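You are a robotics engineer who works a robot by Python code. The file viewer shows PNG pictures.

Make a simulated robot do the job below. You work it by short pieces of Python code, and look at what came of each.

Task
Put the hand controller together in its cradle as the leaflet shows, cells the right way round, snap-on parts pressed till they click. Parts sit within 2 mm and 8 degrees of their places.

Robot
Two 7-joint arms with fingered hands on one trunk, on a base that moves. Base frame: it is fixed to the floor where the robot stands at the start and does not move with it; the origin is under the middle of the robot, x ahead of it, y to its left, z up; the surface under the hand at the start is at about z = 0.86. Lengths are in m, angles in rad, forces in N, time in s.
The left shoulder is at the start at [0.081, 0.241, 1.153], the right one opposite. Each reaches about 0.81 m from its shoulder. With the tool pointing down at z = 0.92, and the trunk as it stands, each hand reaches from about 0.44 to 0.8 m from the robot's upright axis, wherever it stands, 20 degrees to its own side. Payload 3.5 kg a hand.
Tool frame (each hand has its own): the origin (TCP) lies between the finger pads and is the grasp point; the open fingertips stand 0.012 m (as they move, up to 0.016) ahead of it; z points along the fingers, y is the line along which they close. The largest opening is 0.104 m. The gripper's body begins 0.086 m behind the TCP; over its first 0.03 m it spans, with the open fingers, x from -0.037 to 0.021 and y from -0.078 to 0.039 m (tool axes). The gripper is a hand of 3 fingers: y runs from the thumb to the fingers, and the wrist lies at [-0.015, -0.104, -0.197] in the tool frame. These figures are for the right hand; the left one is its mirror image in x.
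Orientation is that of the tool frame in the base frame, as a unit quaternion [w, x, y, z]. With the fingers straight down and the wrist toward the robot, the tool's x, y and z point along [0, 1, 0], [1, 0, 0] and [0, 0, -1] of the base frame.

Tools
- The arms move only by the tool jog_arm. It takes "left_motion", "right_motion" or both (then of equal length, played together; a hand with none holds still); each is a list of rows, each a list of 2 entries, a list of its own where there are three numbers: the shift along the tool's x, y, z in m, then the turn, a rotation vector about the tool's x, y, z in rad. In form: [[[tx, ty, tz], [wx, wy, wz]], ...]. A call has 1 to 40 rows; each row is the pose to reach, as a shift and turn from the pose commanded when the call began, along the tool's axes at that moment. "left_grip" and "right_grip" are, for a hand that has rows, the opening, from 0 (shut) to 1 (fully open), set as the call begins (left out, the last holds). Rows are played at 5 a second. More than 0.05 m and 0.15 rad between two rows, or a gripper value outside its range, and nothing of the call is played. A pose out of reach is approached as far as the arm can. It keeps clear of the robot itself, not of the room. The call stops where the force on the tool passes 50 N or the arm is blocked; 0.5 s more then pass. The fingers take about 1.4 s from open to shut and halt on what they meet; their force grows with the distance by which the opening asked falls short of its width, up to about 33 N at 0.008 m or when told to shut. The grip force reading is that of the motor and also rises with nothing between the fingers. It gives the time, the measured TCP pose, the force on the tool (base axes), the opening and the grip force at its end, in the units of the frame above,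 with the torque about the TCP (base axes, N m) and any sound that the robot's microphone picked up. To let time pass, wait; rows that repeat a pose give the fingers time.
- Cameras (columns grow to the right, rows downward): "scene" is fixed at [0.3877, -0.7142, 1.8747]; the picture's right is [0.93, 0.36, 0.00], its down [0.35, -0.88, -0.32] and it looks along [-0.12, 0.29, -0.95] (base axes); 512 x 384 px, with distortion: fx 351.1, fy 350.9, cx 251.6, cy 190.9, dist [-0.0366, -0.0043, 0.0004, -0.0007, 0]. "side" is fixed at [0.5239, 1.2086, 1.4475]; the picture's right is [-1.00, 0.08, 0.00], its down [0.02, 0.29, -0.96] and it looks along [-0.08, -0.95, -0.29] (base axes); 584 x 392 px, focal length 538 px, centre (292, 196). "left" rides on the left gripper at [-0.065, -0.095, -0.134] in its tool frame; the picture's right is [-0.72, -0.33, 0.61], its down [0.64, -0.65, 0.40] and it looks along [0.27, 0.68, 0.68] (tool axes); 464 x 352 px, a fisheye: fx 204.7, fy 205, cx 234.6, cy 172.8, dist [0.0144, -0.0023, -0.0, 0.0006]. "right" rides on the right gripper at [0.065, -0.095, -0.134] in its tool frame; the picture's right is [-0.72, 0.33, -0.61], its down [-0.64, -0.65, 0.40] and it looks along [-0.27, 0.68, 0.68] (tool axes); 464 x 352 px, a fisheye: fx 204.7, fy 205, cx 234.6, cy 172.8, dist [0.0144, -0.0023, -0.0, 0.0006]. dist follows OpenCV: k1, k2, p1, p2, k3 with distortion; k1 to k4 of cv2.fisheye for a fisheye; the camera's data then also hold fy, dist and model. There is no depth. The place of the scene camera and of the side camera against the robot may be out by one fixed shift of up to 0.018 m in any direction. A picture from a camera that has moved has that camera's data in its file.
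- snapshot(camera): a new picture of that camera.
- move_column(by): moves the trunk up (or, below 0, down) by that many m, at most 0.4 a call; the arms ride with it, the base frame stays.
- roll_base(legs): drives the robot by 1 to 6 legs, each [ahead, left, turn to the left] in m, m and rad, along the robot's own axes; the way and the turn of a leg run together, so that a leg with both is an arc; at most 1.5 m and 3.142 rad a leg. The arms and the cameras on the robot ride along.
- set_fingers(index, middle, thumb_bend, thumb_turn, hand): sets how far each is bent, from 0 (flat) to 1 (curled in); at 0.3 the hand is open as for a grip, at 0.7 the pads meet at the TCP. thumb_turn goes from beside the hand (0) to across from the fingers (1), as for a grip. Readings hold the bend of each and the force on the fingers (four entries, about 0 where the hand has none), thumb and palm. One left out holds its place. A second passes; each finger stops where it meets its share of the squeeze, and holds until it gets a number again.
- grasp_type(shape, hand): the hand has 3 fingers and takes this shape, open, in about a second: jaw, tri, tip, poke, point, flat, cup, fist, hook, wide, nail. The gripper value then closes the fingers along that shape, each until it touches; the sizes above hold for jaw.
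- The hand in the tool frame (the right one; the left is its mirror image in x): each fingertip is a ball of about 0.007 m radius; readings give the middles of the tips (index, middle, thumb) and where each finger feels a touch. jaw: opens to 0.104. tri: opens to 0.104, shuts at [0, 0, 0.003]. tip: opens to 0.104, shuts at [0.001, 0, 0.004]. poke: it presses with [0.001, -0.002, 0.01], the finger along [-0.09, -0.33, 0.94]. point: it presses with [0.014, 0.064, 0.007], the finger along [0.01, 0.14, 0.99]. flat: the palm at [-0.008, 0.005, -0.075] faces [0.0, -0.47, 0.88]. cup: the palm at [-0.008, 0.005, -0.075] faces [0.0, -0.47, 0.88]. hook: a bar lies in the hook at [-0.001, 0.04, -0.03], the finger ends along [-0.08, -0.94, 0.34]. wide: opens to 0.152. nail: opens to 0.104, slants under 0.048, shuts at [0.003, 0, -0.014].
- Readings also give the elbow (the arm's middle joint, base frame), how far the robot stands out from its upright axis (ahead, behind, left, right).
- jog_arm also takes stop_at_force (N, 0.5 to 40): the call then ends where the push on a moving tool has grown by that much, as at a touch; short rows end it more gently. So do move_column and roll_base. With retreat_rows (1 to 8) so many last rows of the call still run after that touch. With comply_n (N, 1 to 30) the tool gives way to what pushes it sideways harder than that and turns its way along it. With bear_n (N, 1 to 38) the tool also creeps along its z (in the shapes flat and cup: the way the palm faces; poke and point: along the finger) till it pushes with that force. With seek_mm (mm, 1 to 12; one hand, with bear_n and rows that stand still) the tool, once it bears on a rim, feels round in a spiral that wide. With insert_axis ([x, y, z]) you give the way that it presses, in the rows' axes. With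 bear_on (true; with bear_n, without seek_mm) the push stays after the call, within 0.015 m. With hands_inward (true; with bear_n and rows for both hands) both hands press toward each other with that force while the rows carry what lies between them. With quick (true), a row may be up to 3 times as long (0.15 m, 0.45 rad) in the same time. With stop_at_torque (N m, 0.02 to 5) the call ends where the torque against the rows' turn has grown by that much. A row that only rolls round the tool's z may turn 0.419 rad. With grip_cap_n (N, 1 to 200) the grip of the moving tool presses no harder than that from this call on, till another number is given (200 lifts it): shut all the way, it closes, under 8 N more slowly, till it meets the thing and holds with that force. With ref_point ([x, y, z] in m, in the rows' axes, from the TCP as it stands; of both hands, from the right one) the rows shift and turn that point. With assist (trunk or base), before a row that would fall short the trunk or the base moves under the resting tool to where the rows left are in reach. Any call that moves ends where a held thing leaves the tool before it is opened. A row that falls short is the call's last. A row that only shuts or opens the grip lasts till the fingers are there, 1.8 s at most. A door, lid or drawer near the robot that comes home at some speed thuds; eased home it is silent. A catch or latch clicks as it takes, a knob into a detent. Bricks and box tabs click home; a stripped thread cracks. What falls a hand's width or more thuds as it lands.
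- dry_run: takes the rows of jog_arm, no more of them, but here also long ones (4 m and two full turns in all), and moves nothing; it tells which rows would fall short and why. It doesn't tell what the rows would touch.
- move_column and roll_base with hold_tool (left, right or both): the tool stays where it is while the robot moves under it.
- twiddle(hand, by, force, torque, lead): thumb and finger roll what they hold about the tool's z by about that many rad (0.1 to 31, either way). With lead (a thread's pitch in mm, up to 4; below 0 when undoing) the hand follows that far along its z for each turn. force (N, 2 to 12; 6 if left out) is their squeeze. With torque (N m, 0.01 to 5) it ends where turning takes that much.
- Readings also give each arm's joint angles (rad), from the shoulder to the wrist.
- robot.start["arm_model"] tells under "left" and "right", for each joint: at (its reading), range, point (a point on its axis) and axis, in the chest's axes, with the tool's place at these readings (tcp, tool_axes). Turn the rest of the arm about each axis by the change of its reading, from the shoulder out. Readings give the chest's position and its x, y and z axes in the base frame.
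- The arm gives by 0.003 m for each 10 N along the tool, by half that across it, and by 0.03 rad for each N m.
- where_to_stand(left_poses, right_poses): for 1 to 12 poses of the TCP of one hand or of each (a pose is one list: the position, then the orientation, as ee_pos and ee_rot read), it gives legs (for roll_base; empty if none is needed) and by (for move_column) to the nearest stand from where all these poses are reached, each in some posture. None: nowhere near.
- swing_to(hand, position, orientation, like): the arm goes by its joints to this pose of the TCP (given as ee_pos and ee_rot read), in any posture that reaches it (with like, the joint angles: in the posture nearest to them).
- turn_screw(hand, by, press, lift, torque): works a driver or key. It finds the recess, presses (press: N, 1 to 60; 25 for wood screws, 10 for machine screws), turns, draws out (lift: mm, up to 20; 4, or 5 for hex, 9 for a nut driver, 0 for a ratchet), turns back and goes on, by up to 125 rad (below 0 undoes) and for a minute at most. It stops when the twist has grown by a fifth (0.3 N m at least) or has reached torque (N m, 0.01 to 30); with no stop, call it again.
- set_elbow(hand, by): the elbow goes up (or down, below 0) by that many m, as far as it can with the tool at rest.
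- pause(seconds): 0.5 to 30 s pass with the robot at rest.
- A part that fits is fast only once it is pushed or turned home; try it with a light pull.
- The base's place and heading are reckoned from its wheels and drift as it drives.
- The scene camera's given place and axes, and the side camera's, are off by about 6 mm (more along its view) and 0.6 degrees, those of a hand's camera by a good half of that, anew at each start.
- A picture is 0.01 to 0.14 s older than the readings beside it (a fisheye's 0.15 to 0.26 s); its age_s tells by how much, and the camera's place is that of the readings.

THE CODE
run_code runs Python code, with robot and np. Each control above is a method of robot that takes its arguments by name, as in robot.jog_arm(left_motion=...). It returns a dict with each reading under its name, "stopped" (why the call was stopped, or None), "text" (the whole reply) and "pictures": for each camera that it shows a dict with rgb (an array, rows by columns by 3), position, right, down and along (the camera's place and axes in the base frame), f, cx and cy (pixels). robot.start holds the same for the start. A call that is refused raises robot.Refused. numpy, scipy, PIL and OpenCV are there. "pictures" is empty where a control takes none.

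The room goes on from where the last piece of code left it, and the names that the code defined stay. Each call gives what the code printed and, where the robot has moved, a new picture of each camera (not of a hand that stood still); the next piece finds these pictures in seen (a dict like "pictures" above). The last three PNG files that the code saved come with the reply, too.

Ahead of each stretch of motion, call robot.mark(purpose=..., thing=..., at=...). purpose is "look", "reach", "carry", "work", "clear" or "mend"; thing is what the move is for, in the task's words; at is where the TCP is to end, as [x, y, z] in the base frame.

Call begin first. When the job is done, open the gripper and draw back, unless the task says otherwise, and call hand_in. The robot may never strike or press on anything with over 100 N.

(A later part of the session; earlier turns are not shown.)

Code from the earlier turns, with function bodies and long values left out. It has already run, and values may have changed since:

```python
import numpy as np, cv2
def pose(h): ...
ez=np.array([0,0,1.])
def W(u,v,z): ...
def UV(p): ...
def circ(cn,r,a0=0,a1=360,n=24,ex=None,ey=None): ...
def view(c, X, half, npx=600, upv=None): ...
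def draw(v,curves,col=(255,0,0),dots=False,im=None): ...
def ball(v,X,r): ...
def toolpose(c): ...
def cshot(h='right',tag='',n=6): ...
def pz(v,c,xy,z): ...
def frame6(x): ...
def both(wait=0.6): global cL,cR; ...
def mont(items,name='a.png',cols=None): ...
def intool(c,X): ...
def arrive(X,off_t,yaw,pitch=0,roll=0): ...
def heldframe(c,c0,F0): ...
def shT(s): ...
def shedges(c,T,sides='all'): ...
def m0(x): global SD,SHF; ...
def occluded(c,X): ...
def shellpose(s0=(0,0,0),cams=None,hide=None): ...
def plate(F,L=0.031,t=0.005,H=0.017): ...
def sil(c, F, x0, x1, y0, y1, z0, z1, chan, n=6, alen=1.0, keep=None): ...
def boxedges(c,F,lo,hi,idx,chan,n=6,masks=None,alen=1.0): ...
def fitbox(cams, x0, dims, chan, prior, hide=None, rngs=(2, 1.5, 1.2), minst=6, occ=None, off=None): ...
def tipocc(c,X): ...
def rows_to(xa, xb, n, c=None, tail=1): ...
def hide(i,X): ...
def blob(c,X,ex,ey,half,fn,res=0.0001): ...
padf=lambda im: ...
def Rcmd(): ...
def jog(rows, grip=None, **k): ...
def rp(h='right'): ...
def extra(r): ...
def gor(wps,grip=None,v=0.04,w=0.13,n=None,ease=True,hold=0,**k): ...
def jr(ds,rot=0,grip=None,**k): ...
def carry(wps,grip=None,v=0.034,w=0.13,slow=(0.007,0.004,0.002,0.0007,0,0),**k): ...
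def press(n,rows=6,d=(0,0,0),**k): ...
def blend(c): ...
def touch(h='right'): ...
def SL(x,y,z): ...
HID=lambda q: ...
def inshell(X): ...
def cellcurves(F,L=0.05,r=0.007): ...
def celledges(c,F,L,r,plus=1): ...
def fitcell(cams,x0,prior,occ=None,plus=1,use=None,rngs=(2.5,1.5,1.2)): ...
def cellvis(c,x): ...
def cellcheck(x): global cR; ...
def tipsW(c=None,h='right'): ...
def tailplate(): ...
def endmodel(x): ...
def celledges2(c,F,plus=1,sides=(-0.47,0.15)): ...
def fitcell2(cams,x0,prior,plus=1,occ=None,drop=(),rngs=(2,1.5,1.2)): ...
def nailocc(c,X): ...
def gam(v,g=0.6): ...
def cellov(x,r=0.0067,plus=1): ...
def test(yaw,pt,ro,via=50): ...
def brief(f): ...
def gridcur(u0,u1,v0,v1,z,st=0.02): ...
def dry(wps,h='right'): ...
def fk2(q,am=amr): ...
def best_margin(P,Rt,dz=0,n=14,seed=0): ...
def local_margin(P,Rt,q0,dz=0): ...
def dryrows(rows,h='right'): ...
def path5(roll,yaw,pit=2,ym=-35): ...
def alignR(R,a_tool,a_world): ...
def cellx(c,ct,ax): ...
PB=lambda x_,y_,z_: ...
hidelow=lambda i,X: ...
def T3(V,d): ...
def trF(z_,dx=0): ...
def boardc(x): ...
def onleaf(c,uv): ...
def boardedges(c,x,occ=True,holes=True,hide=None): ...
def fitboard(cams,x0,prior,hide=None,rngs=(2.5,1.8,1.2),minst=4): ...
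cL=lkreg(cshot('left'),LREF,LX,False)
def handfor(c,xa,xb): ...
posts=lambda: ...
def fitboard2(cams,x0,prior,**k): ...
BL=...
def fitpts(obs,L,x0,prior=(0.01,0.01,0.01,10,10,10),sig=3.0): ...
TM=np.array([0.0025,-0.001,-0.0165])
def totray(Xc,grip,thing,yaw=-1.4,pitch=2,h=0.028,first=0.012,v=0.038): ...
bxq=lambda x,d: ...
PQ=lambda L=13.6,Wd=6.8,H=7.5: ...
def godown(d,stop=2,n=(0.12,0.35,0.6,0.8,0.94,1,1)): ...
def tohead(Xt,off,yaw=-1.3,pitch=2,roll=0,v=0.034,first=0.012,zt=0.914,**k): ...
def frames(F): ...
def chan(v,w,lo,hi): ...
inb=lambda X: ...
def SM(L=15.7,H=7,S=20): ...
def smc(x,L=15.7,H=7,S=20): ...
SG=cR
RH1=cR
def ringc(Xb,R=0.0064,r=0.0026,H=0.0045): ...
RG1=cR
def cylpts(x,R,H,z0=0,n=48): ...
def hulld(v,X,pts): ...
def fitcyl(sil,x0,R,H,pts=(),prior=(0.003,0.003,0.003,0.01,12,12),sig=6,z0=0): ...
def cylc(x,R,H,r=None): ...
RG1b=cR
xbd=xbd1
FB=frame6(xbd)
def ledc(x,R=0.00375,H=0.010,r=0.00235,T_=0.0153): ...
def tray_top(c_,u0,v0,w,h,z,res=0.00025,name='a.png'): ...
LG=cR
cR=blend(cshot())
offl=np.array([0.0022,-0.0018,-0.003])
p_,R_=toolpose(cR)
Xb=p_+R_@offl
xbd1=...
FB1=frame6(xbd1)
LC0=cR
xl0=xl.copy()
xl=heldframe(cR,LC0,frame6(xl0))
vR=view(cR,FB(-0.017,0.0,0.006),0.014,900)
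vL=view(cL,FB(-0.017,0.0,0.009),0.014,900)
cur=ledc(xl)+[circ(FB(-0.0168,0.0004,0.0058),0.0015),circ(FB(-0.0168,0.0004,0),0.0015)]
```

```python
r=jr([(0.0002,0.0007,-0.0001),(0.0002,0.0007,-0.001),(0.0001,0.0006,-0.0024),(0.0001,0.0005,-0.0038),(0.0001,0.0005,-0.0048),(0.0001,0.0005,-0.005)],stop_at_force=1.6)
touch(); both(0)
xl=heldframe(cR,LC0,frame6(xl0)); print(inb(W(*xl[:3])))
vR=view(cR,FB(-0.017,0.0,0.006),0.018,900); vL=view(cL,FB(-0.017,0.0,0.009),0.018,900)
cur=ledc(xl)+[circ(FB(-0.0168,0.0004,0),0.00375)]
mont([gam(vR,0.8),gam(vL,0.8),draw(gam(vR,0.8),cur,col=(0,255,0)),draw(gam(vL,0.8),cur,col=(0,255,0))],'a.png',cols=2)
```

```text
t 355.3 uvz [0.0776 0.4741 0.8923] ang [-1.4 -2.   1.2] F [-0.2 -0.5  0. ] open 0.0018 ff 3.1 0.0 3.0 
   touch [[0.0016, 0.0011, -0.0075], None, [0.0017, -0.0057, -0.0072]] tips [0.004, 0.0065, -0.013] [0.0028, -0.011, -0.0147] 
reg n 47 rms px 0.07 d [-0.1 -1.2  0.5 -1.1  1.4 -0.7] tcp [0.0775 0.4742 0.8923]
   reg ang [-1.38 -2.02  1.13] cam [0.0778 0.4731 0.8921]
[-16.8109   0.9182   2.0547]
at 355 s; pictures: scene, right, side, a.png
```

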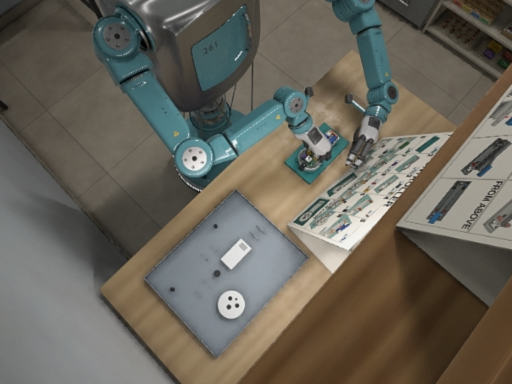

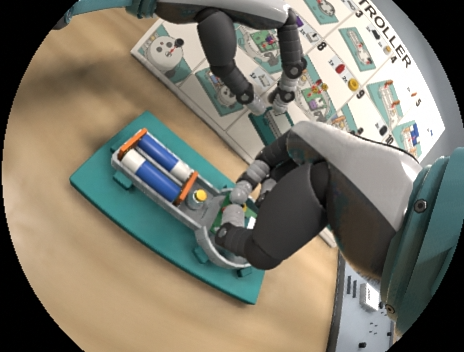

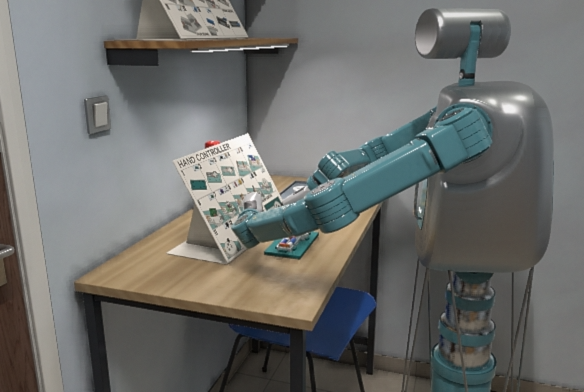

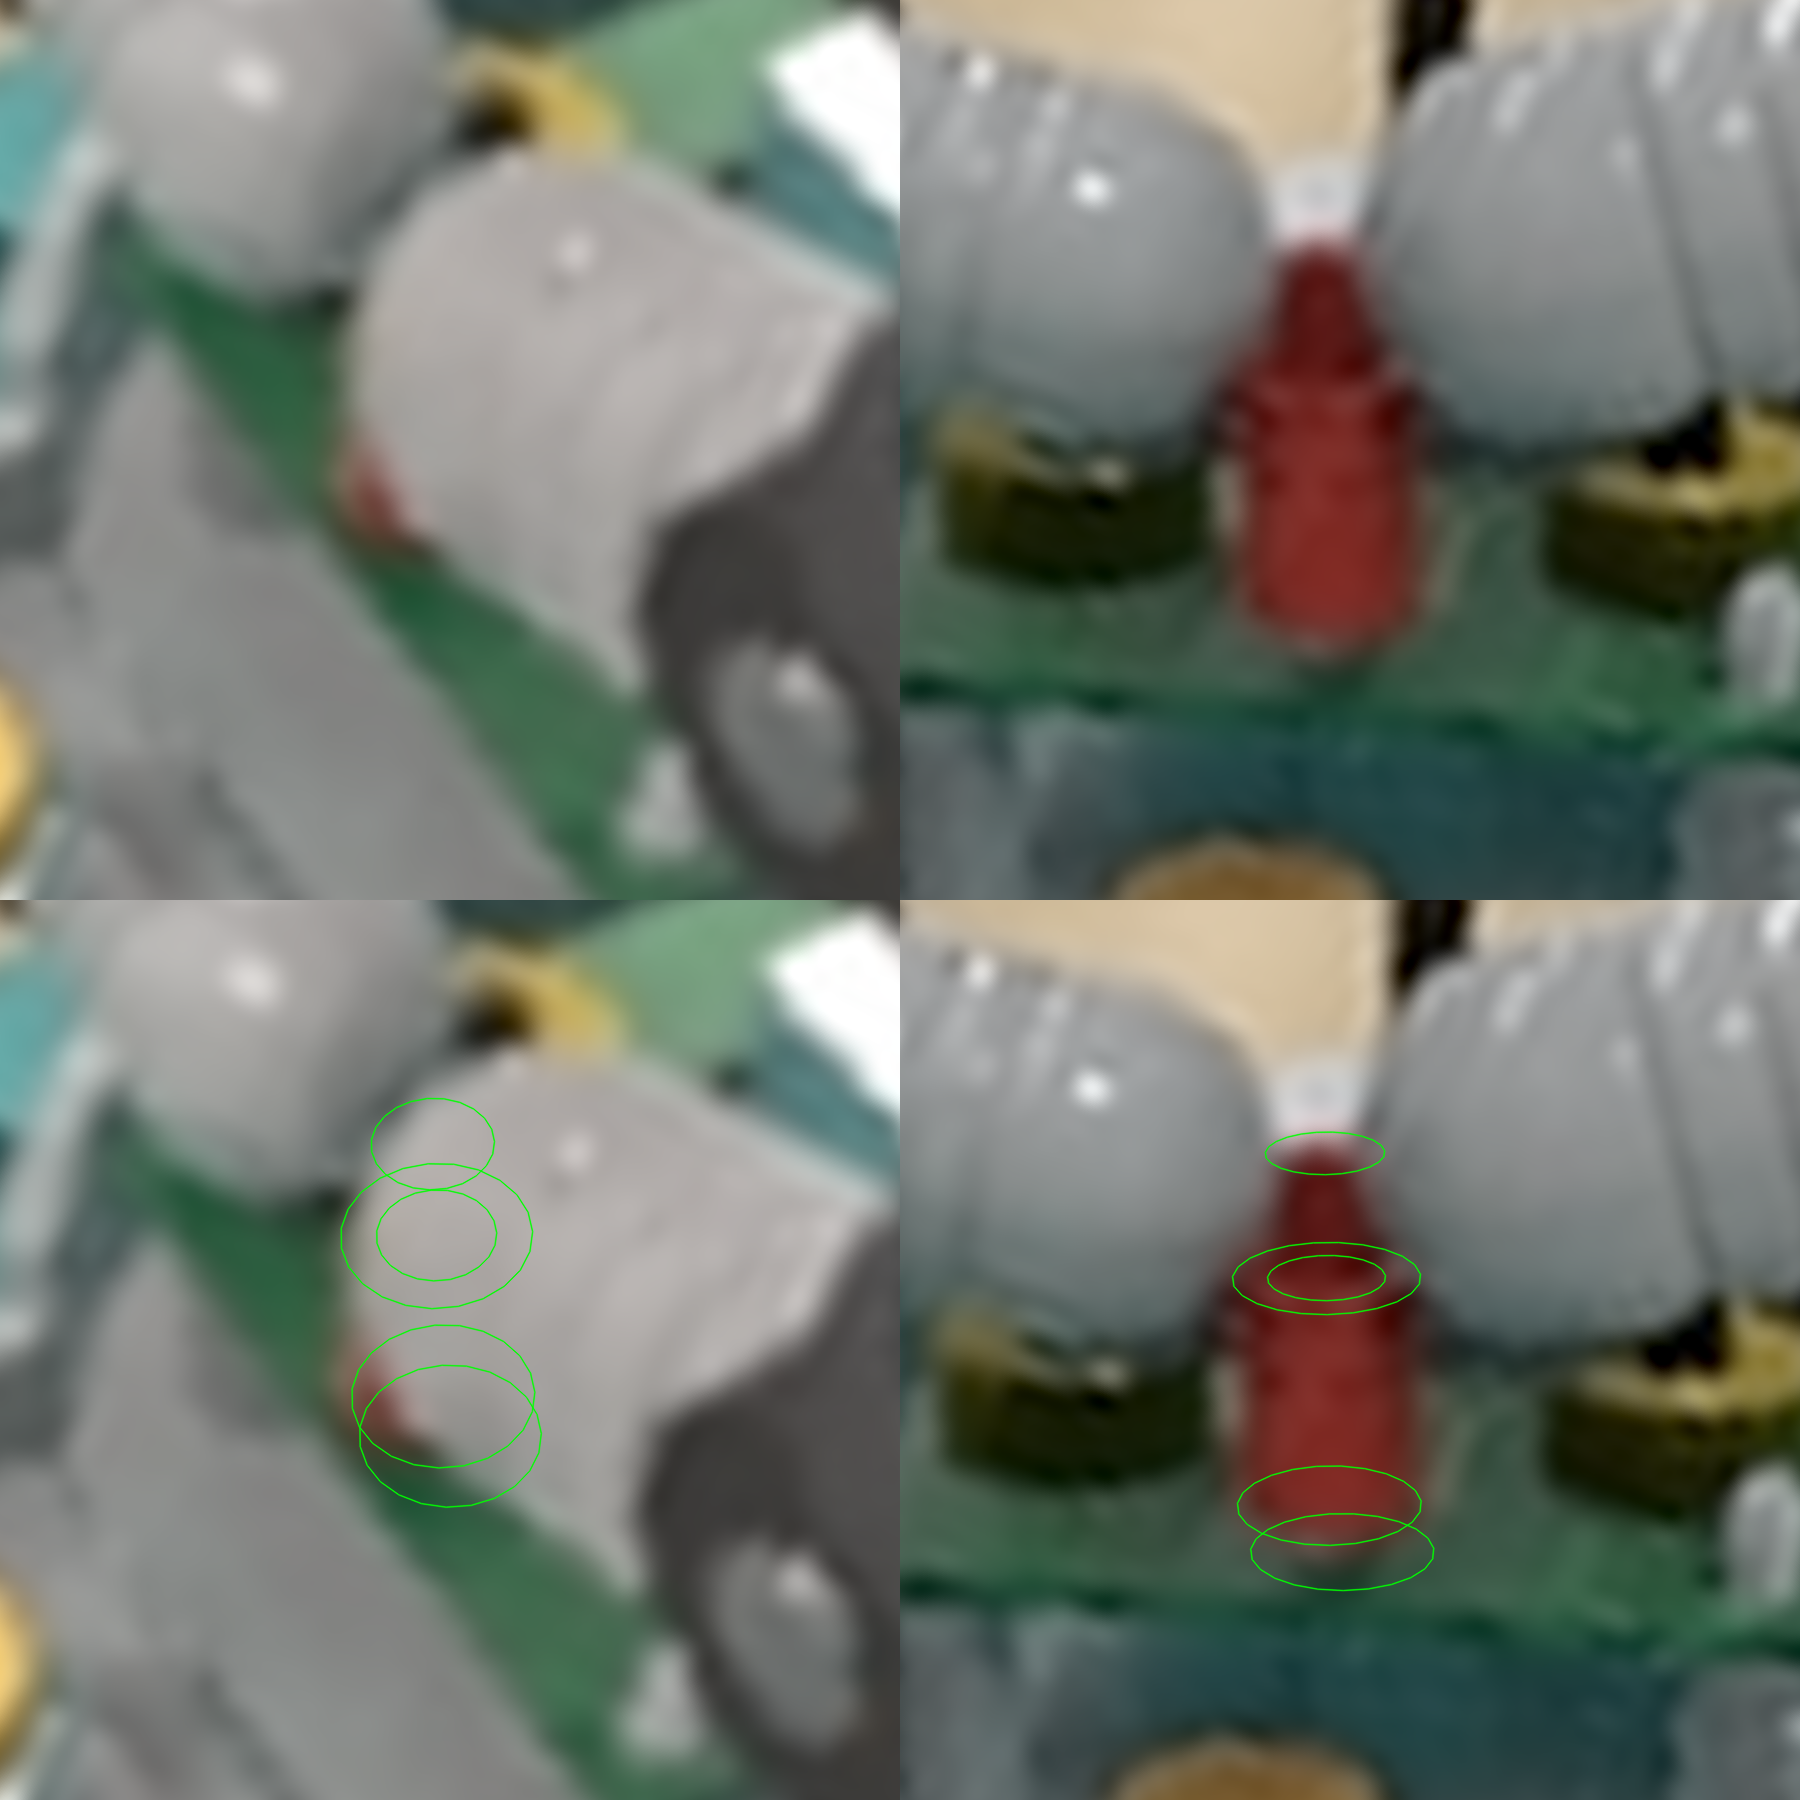

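```python
robot.mark(purpose='work',thing='red LED',at=[float(a) for a in pose('right')[0]-ez*0.003])
r=press(7,rows=8)
touch(); both(0)
xl=heldframe(cR,LC0,frame6(xl0)); print(inb(W(*xl[:3])))
vR=view(cR,FB(-0.017,0.0,0.006),0.018,900); vL=view(cL,FB(-0.017,0.0,0.009),0.018,900)
cur=ledc([*UV(FB(-0.0168,0.0004,0)),0,0,0])
mont([gam(vR,0.8),gam(vL,0.8),draw(gam(vR,0.8),cur,col=(0,255,0)),draw(gam(vL,0.8),cur,col=(0,255,0))],'a.png',cols=2)
```

```text
t 357.1 uvz [0.0778 0.4739 0.8892] ang [-1.4 -2.1  1.4] F [-0.   0.6  7.5] open 0.002 ff 7.5 0.1 7.7 
   touch [[0.0017, 0.0015, -0.0087], None, [0.0024, -0.006, -0.0094]] tips [0.0042, 0.0061, -0.014] [0.0028, -0.011, -0.0147] 
reg n 47 rms px 0.07 d [-0.4  0.5  1.7 -1.3  1.3 -2.6] tcp [0.0769 0.4746 0.8882]
   reg ang [-1.38 -2.16  1.4 ] cam [0.0761 0.474  0.8897]
[-17.363    1.3596  -2.0892]
at 357 s; pictures: scene, right, side, a.png
```

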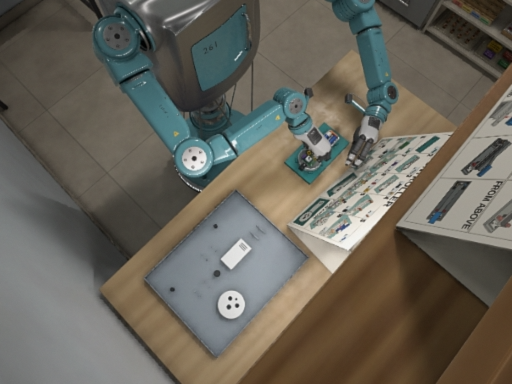

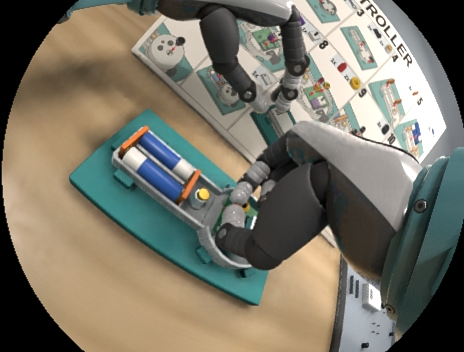

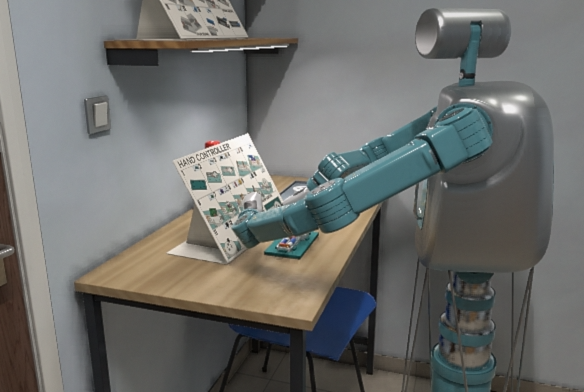

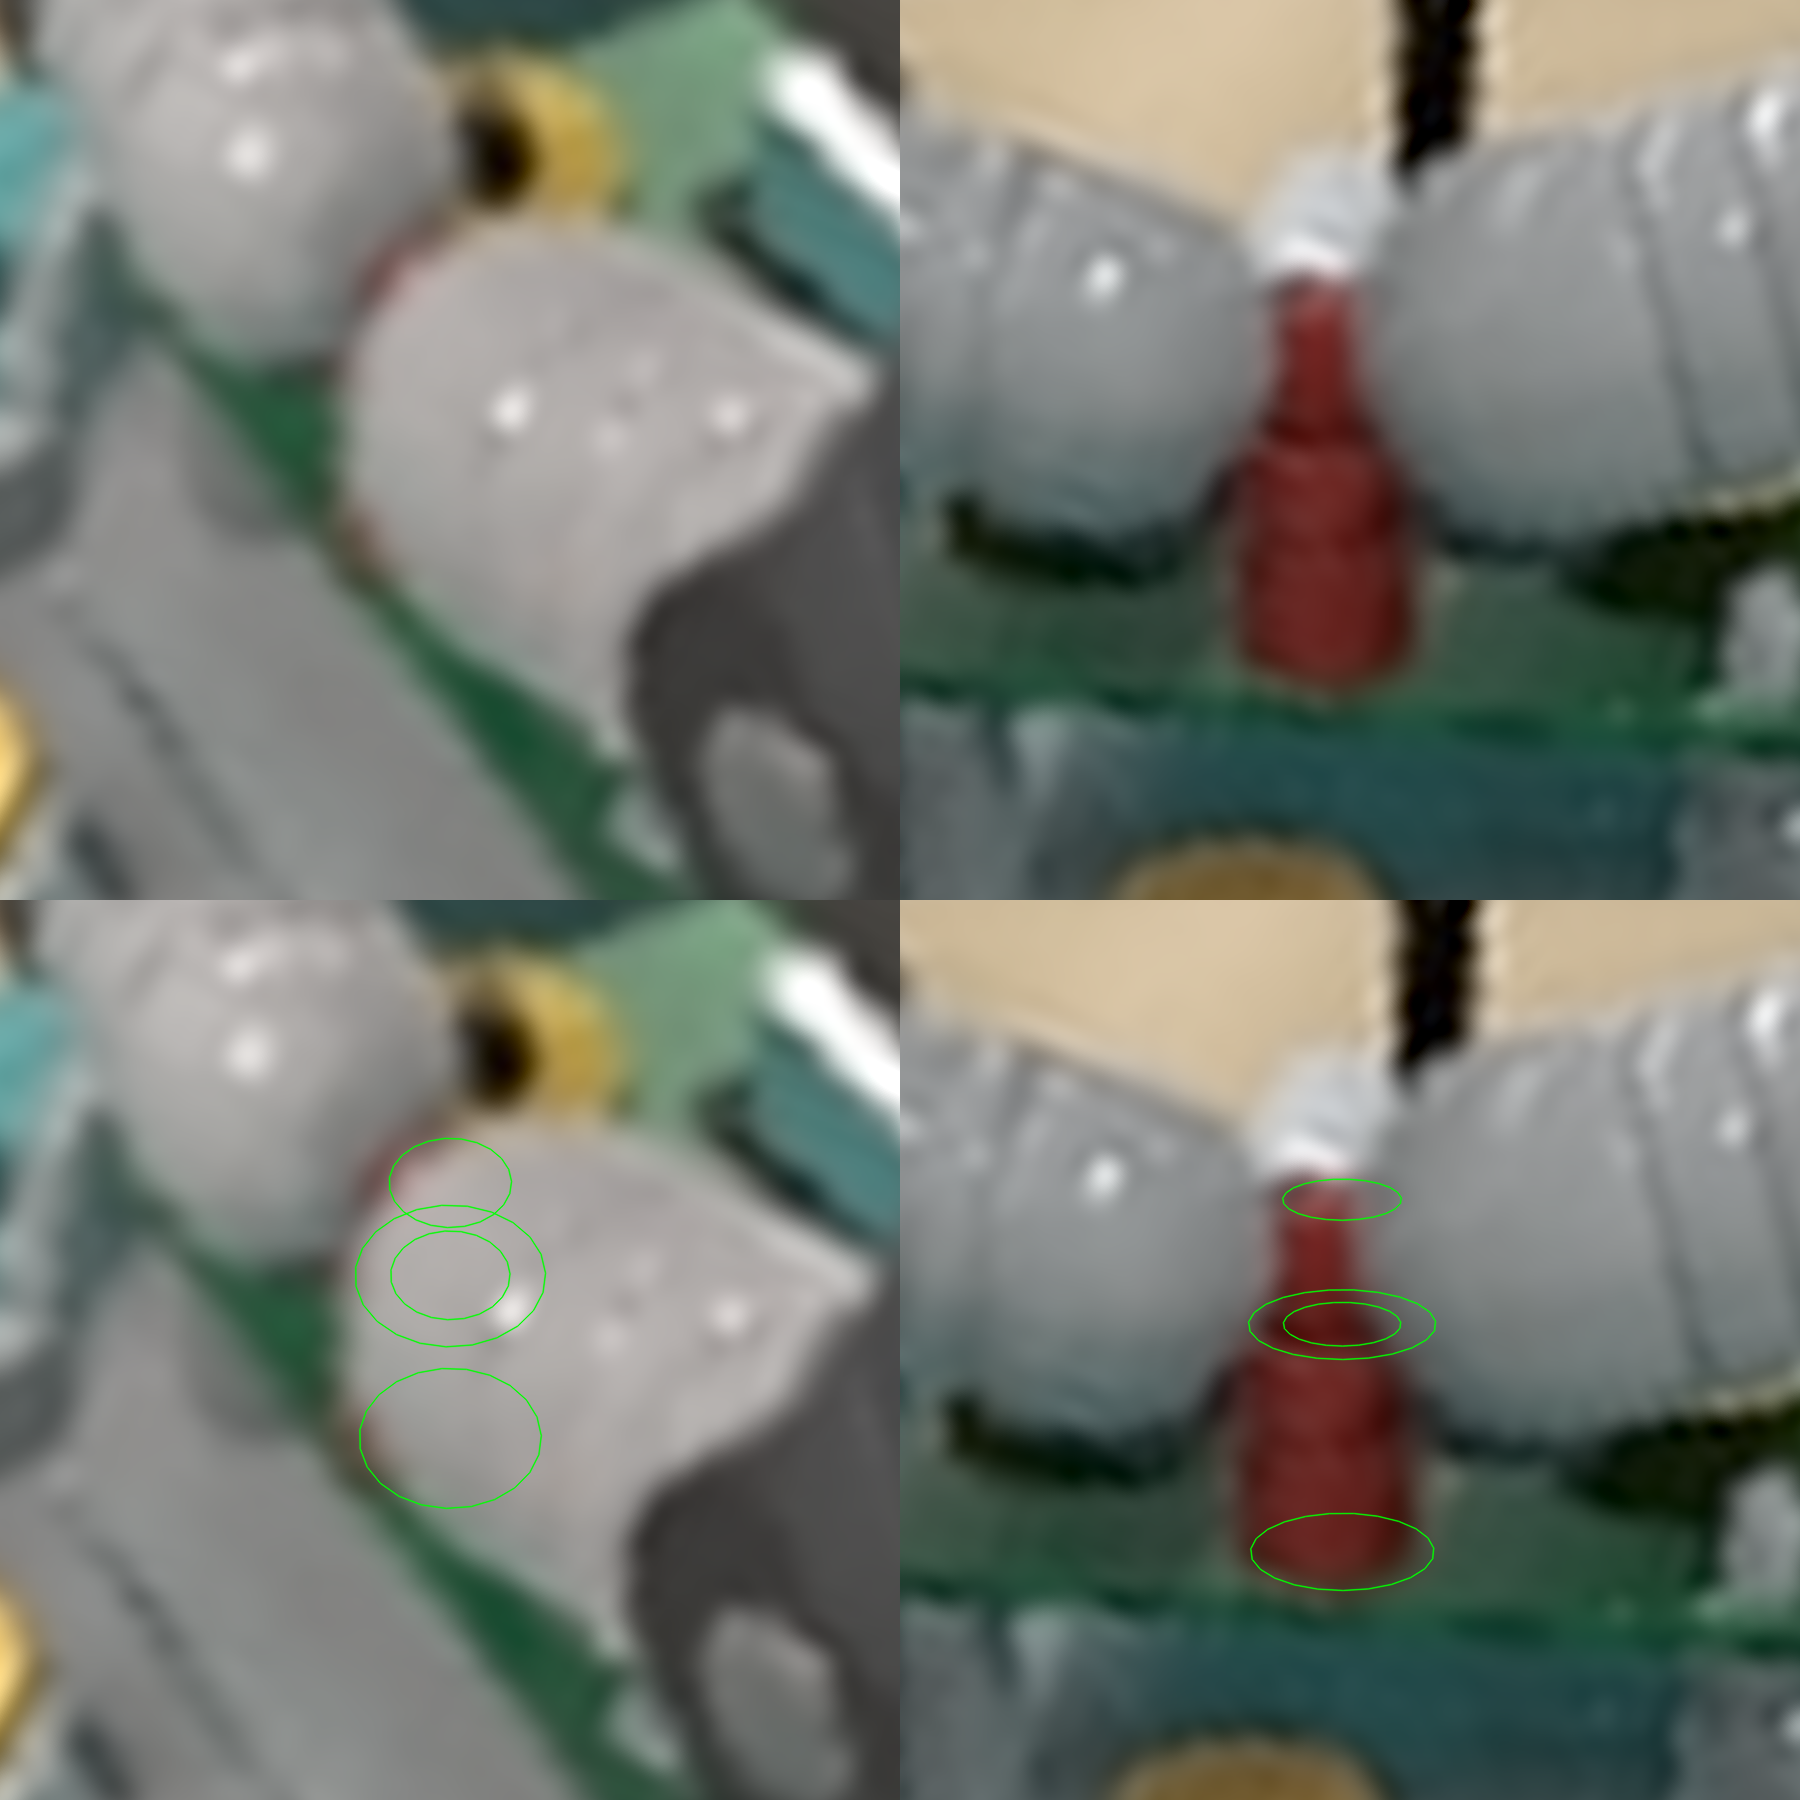

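```python
robot.mark(purpose='clear',thing='red LED',at=[float(a) for a in pose('right')[0]+ez*0.018])
r=jr([(0,0,0.003),(0,0,0.005),(0,0,0.009),(0,0,0.015),(0,0,0.021),(0,0,0.024),(0,0,0.024)],grip=0.13)
both(0); HB1=(cR,cL)
vR=view(cR,FB(-0.008,0.0,0.005),0.028,900); vL=view(cL,FB(-0.008,0.0,0.007),0.025,900)
mont([gam(vR,0.8),gam(vL,0.8)],'a.png',cols=2)
vs=[view(c_,W(0.434,0.402,0.874),0.014,600) for c_ in (RG1,RG1b,LG,RH1)]+[view(c_,W(0.639,0.4385,0.874),0.014,600) for c_ in (SG,RG1b)]
mont([gam(a,0.6) for a in vs],'b.png',cols=3)
```

```text
t 358.9 uvz [0.0774 0.4742 0.9096] ang [-1.4 -2.   1.2] F [-0.7  0.5  0. ] open 0.0142 ff 0.0 0.1 0.0 
reg n 45 rms px 0.16 d [-1.2  0.4  1.2 -0.8 -0.3  0.3] tcp [0.0765 0.4742 0.9083]
   reg ang [-1.42 -2.02  1.15] cam [0.0768 0.4741 0.91  ]
at 359 s; pictures: scene, right, side, a.png, b.png
```

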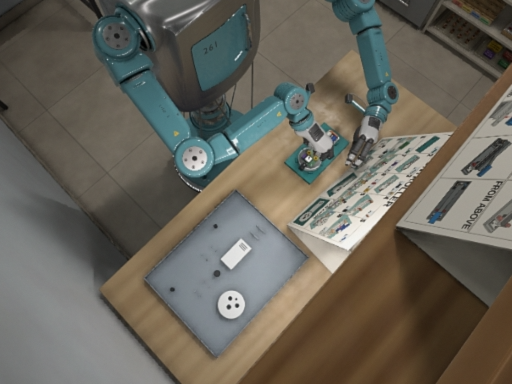

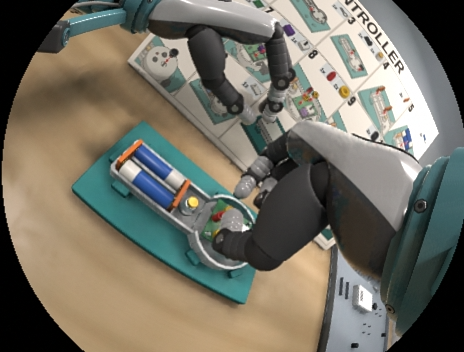

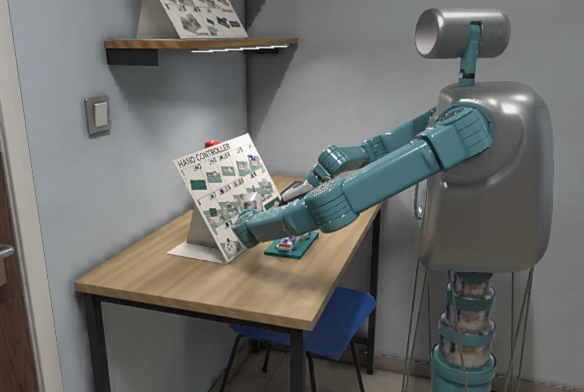

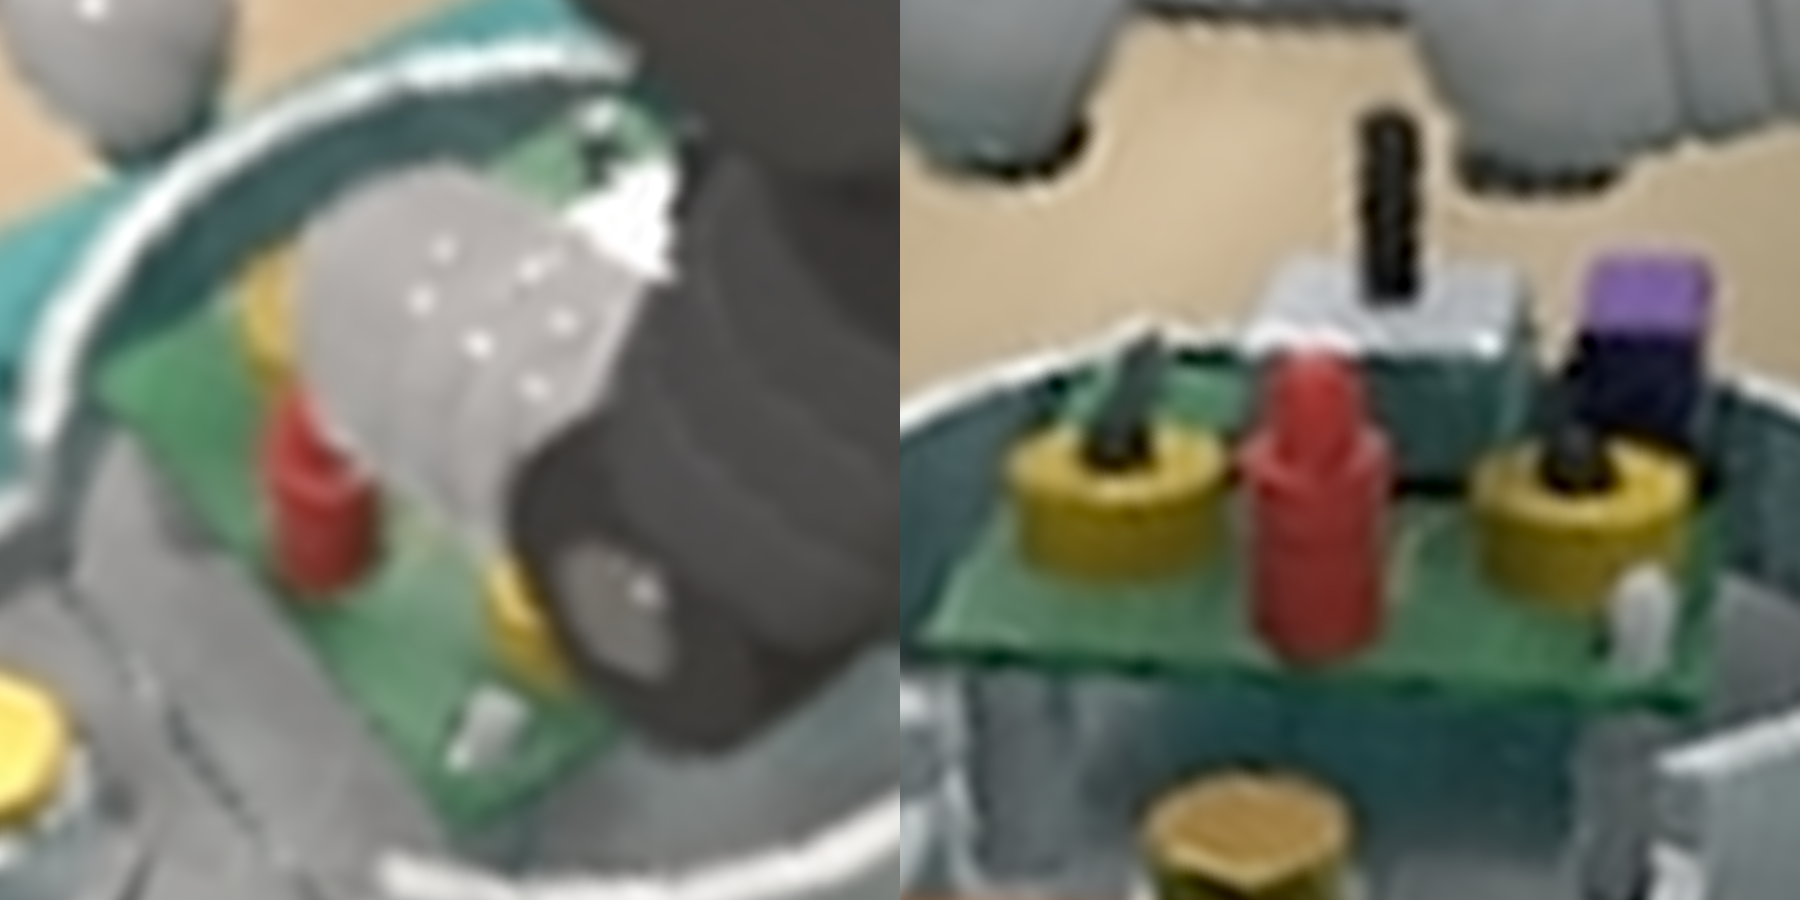

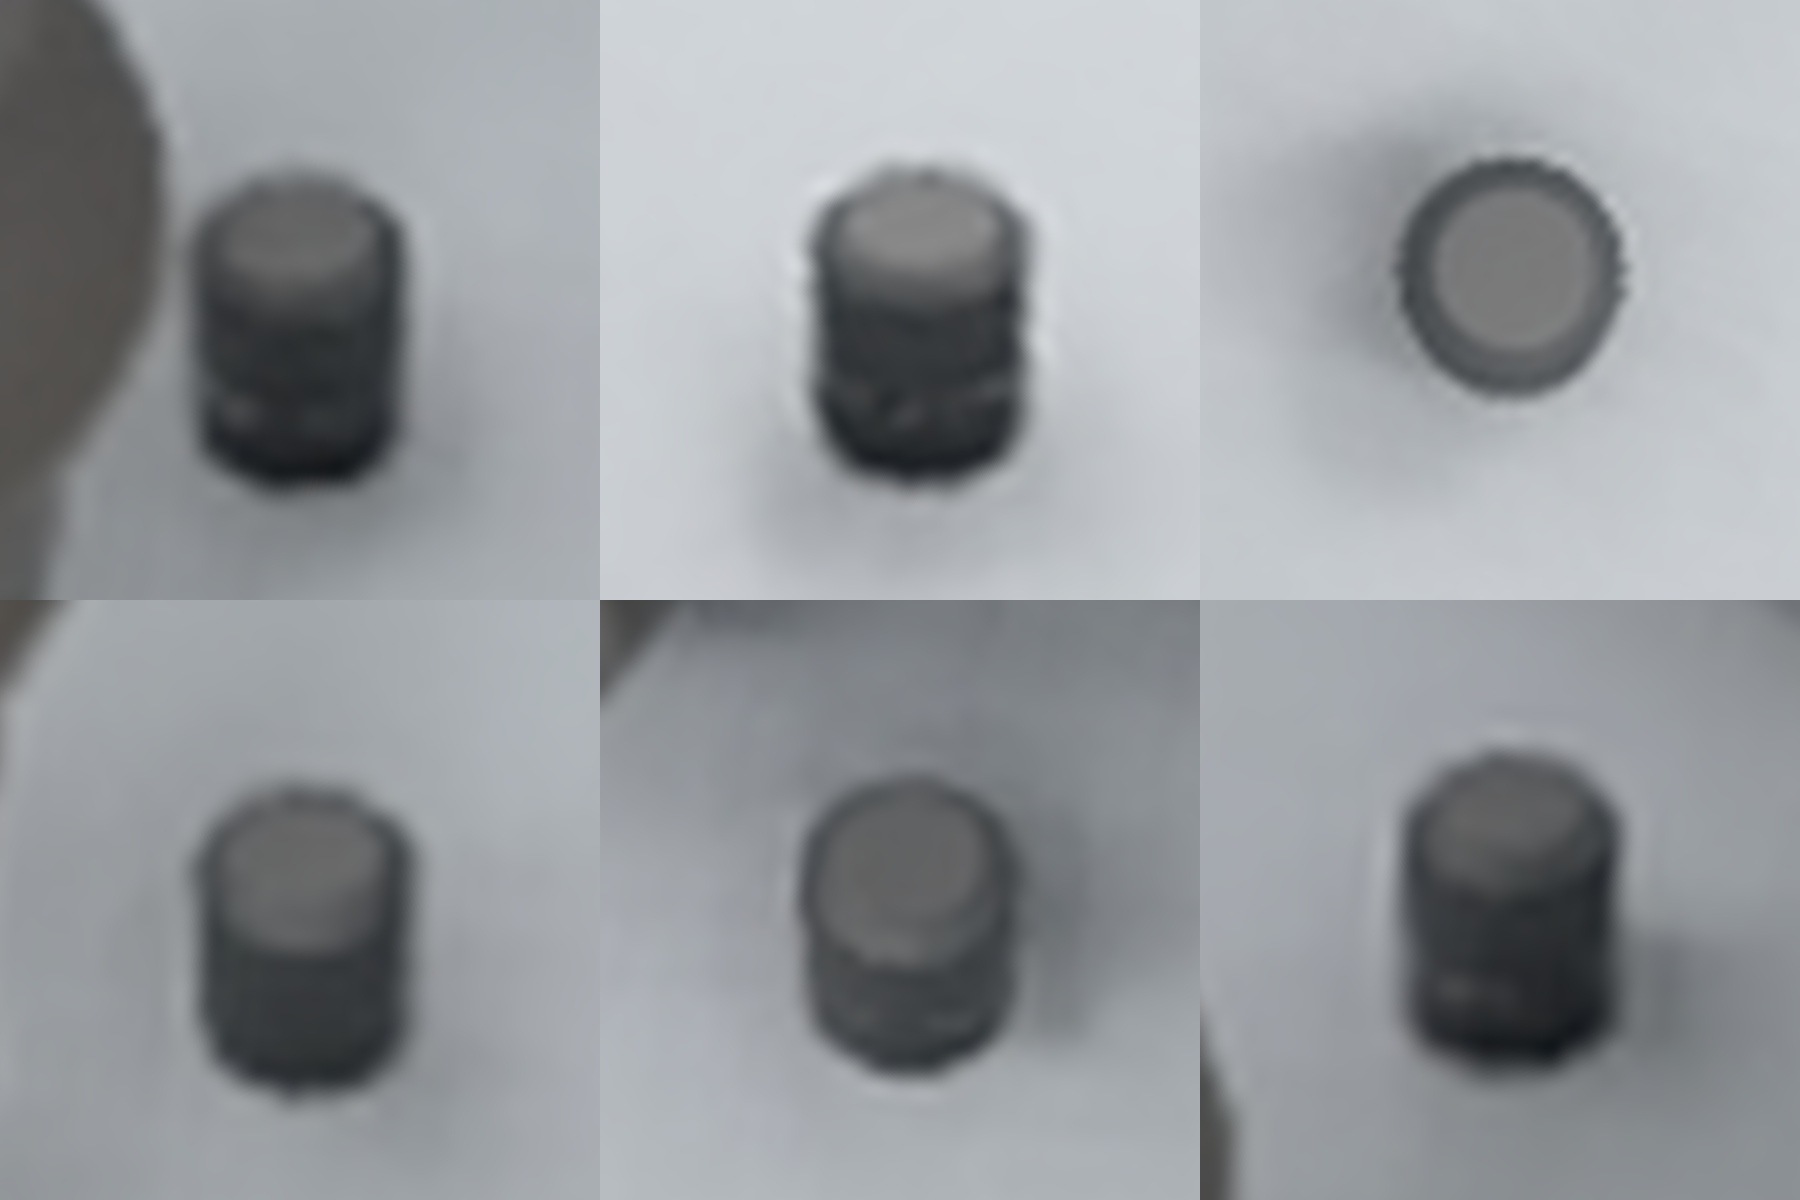

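```python
def butc(x,R=0.00495,H=0.0108,T_=0.012):
    F=frame6(x); k=dict(ex=F.R[:,0],ey=F.R[:,1])
    return [circ(F(0,0,0),R,**k),circ(F(0,0,H),R,**k),circ(F(0,0,T_),0.0036,**k)]
ims=[]
for vv,c_,bot in zip(vs,(RG1,RG1b,LG,RH1,SG,RG1b),[(300,490),(320,490),(312,400),(303,500),(310,480),(310,477)]):
    e=W(*pz(vv,c_,bot,0.8677)); dd=e-c_['position']; dd[2]=0; dd/=np.linalg.norm(dd); ctr=UV(e+dd*0.00495); print(ctr.round(4))
    ims.append(draw(gam(vv,0.6),butc([*ctr,0,0,0])))
mont(ims,'b.png',cols=3)
```

```text
[0.4328 0.4014 0.8677]
[0.4356 0.4021 0.8677]
[0.4328 0.402  0.8677]
[0.4323 0.401  0.8677]
[0.6382 0.4374 0.8677]
[0.6391 0.4379 0.8677]
at 359 s; pictures: b.png
```

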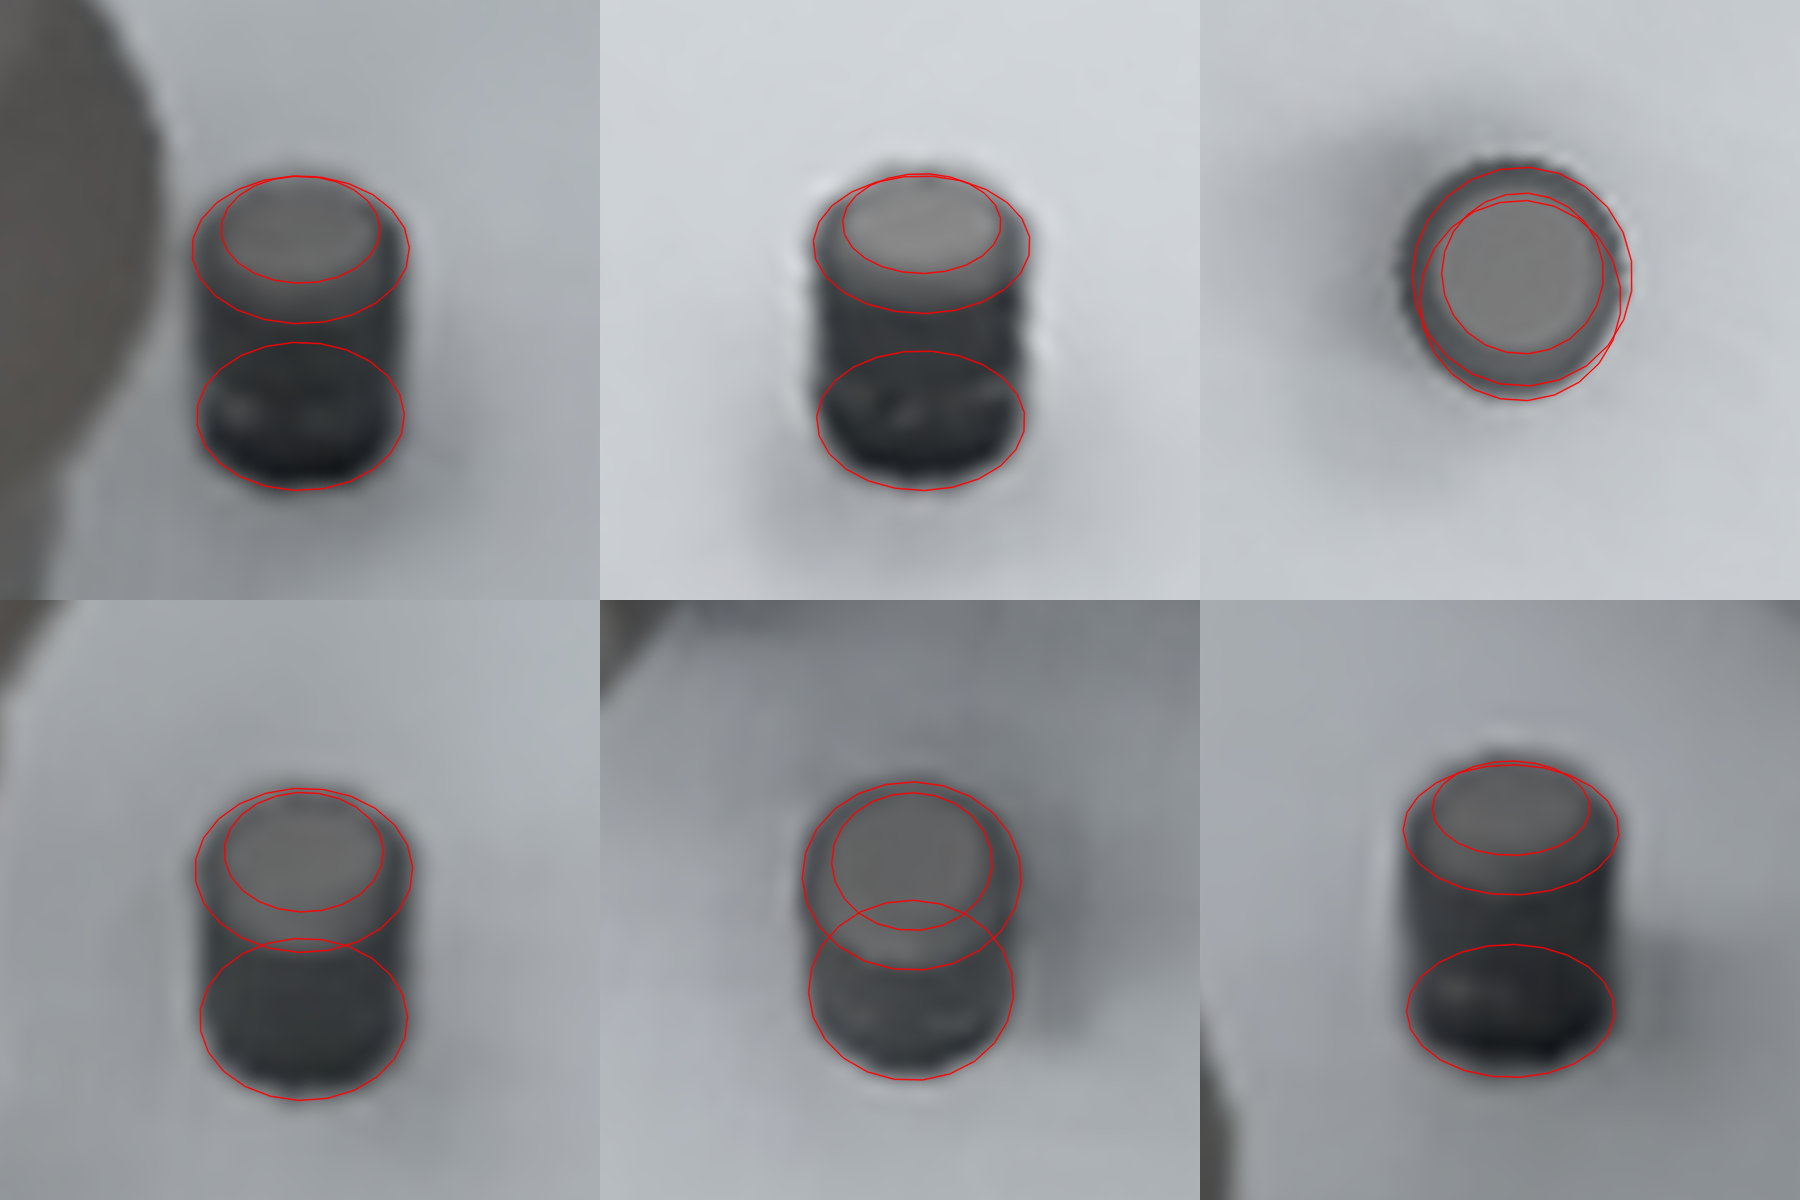

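```python
XB1=W(0.4338,0.4025,0.8677+0.0085)
r=totray(XB1,0.17,'black button',yaw=-70,pitch=2,h=0.026,first=0.005)
cR=blend(cshot()); BH1=cR
tw=tipsW(cR); print([UV(t).round(4) for t in tw]); p_,R_=toolpose(cR); print(UV(p_+R_@TM))
v=view(cR,W(0.433,0.402,0.880),0.03,1000)
mont([draw(gam(v,0.7),butc([0.4325,0.4022,0.8677,0,0,0]),col=(0,255,0))],'a.png')
```

```text
t 363.0 uvz [0.4371 0.3993 0.8859] ang [-69.4   2.    0.5] F [ 0.8 -0.6 -0.8] open 0.0174 ff 0.0 0.0 0.0 
[array([0.4491, 0.4072, 0.902 ]), array([0.4337, 0.3895, 0.9335]), array([0.4195, 0.3951, 0.9018])]
[0.4336 0.4009 0.9016]
at 363 s; pictures: scene, right, side, a.png
```

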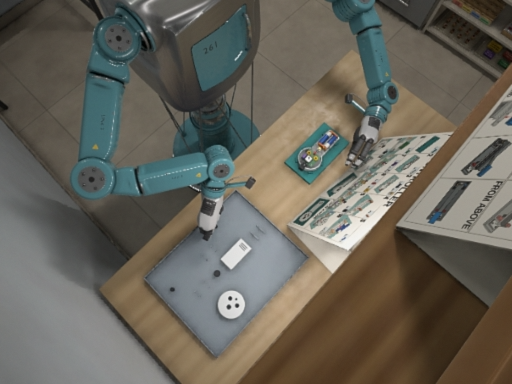

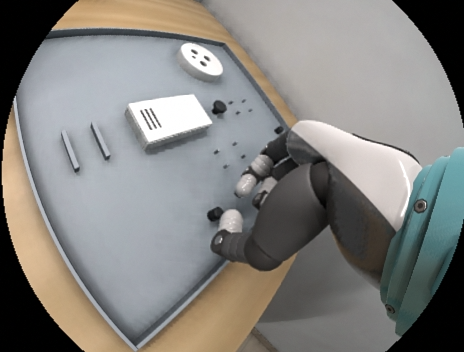

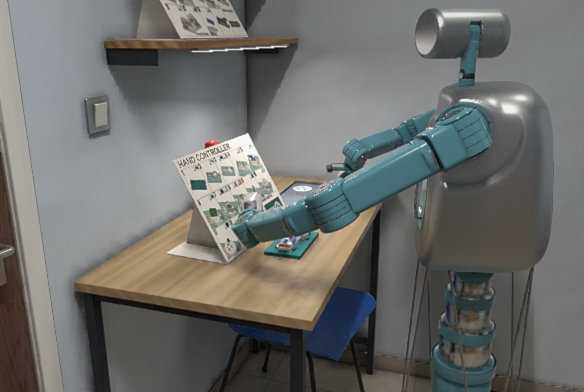

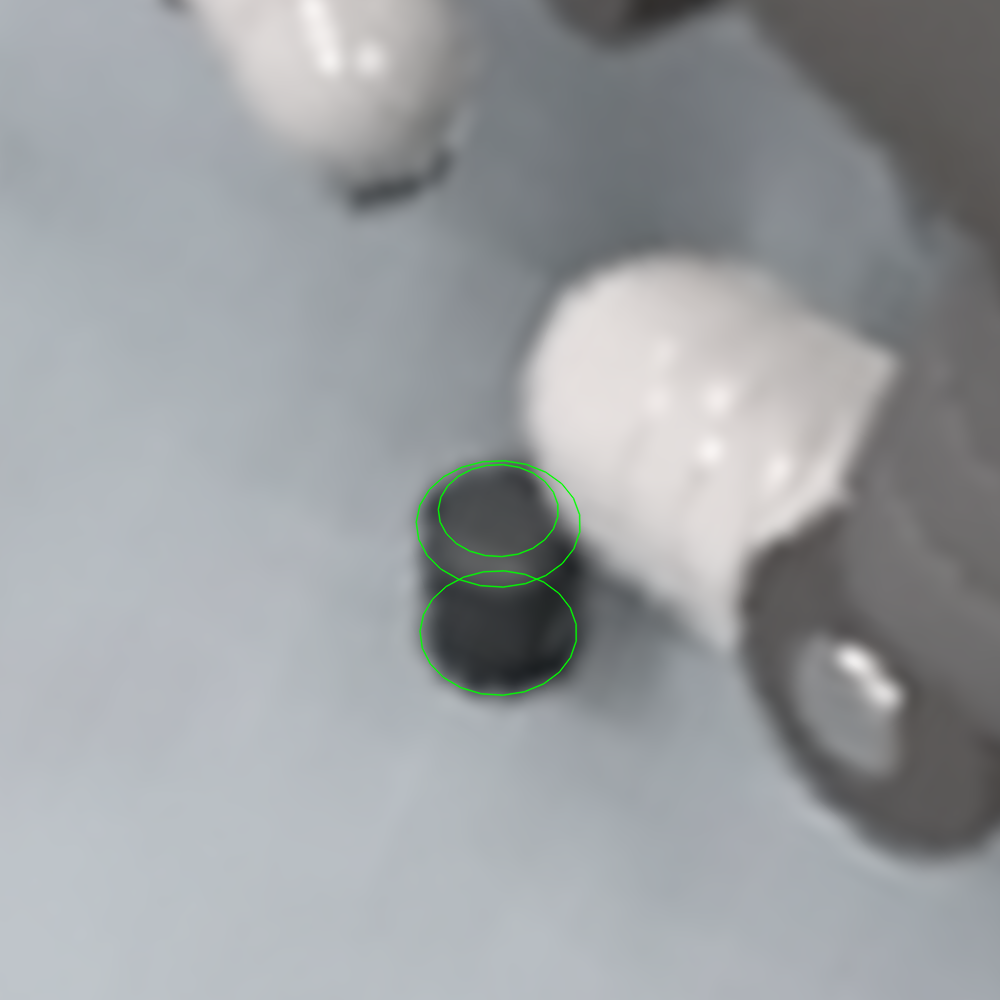

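```python
ub=np.array([0.4323,0.4021])
um=UV(p_+R_@np.array([0.0032,-0.0012,-0.0165])); d=[ub[0]-um[0],ub[1]-um[1]-0.0003,0.8760-um[2]]; print(np.round(d,4))
r=godown(d)
cR=blend(cshot()); BG1=cR
tw=tipsW(cR); print([UV(t).round(4) for t in tw]); p_,R_=toolpose(cR); print(UV(p_+R_@np.array([0.0032,-0.0012,-0.0165])))
v=view(cR,W(ub[0],ub[1],0.875),0.022,1000)
mont([draw(gam(v,0.7),butc([ub[0],ub[1],0.8677,0,0,0])+[ball(v,t,0.007) for t in (tw[0],tw[2])],col=(0,255,0))],'a.png')
```

```text
[-0.0009  0.0003 -0.0256]
t 364.7 uvz [0.4355 0.3997 0.8596] ang [-69.5   2.    0.5] F [-0.5 -0.  -0.6] open 0.0174 ff 0.0 0.0 0.0 
[array([0.4479, 0.4077, 0.8765]), array([0.4326, 0.3899, 0.908 ]), array([0.4183, 0.3955, 0.8763])]
[0.432  0.4019 0.8761]
at 365 s; pictures: scene, right, side, a.png
```

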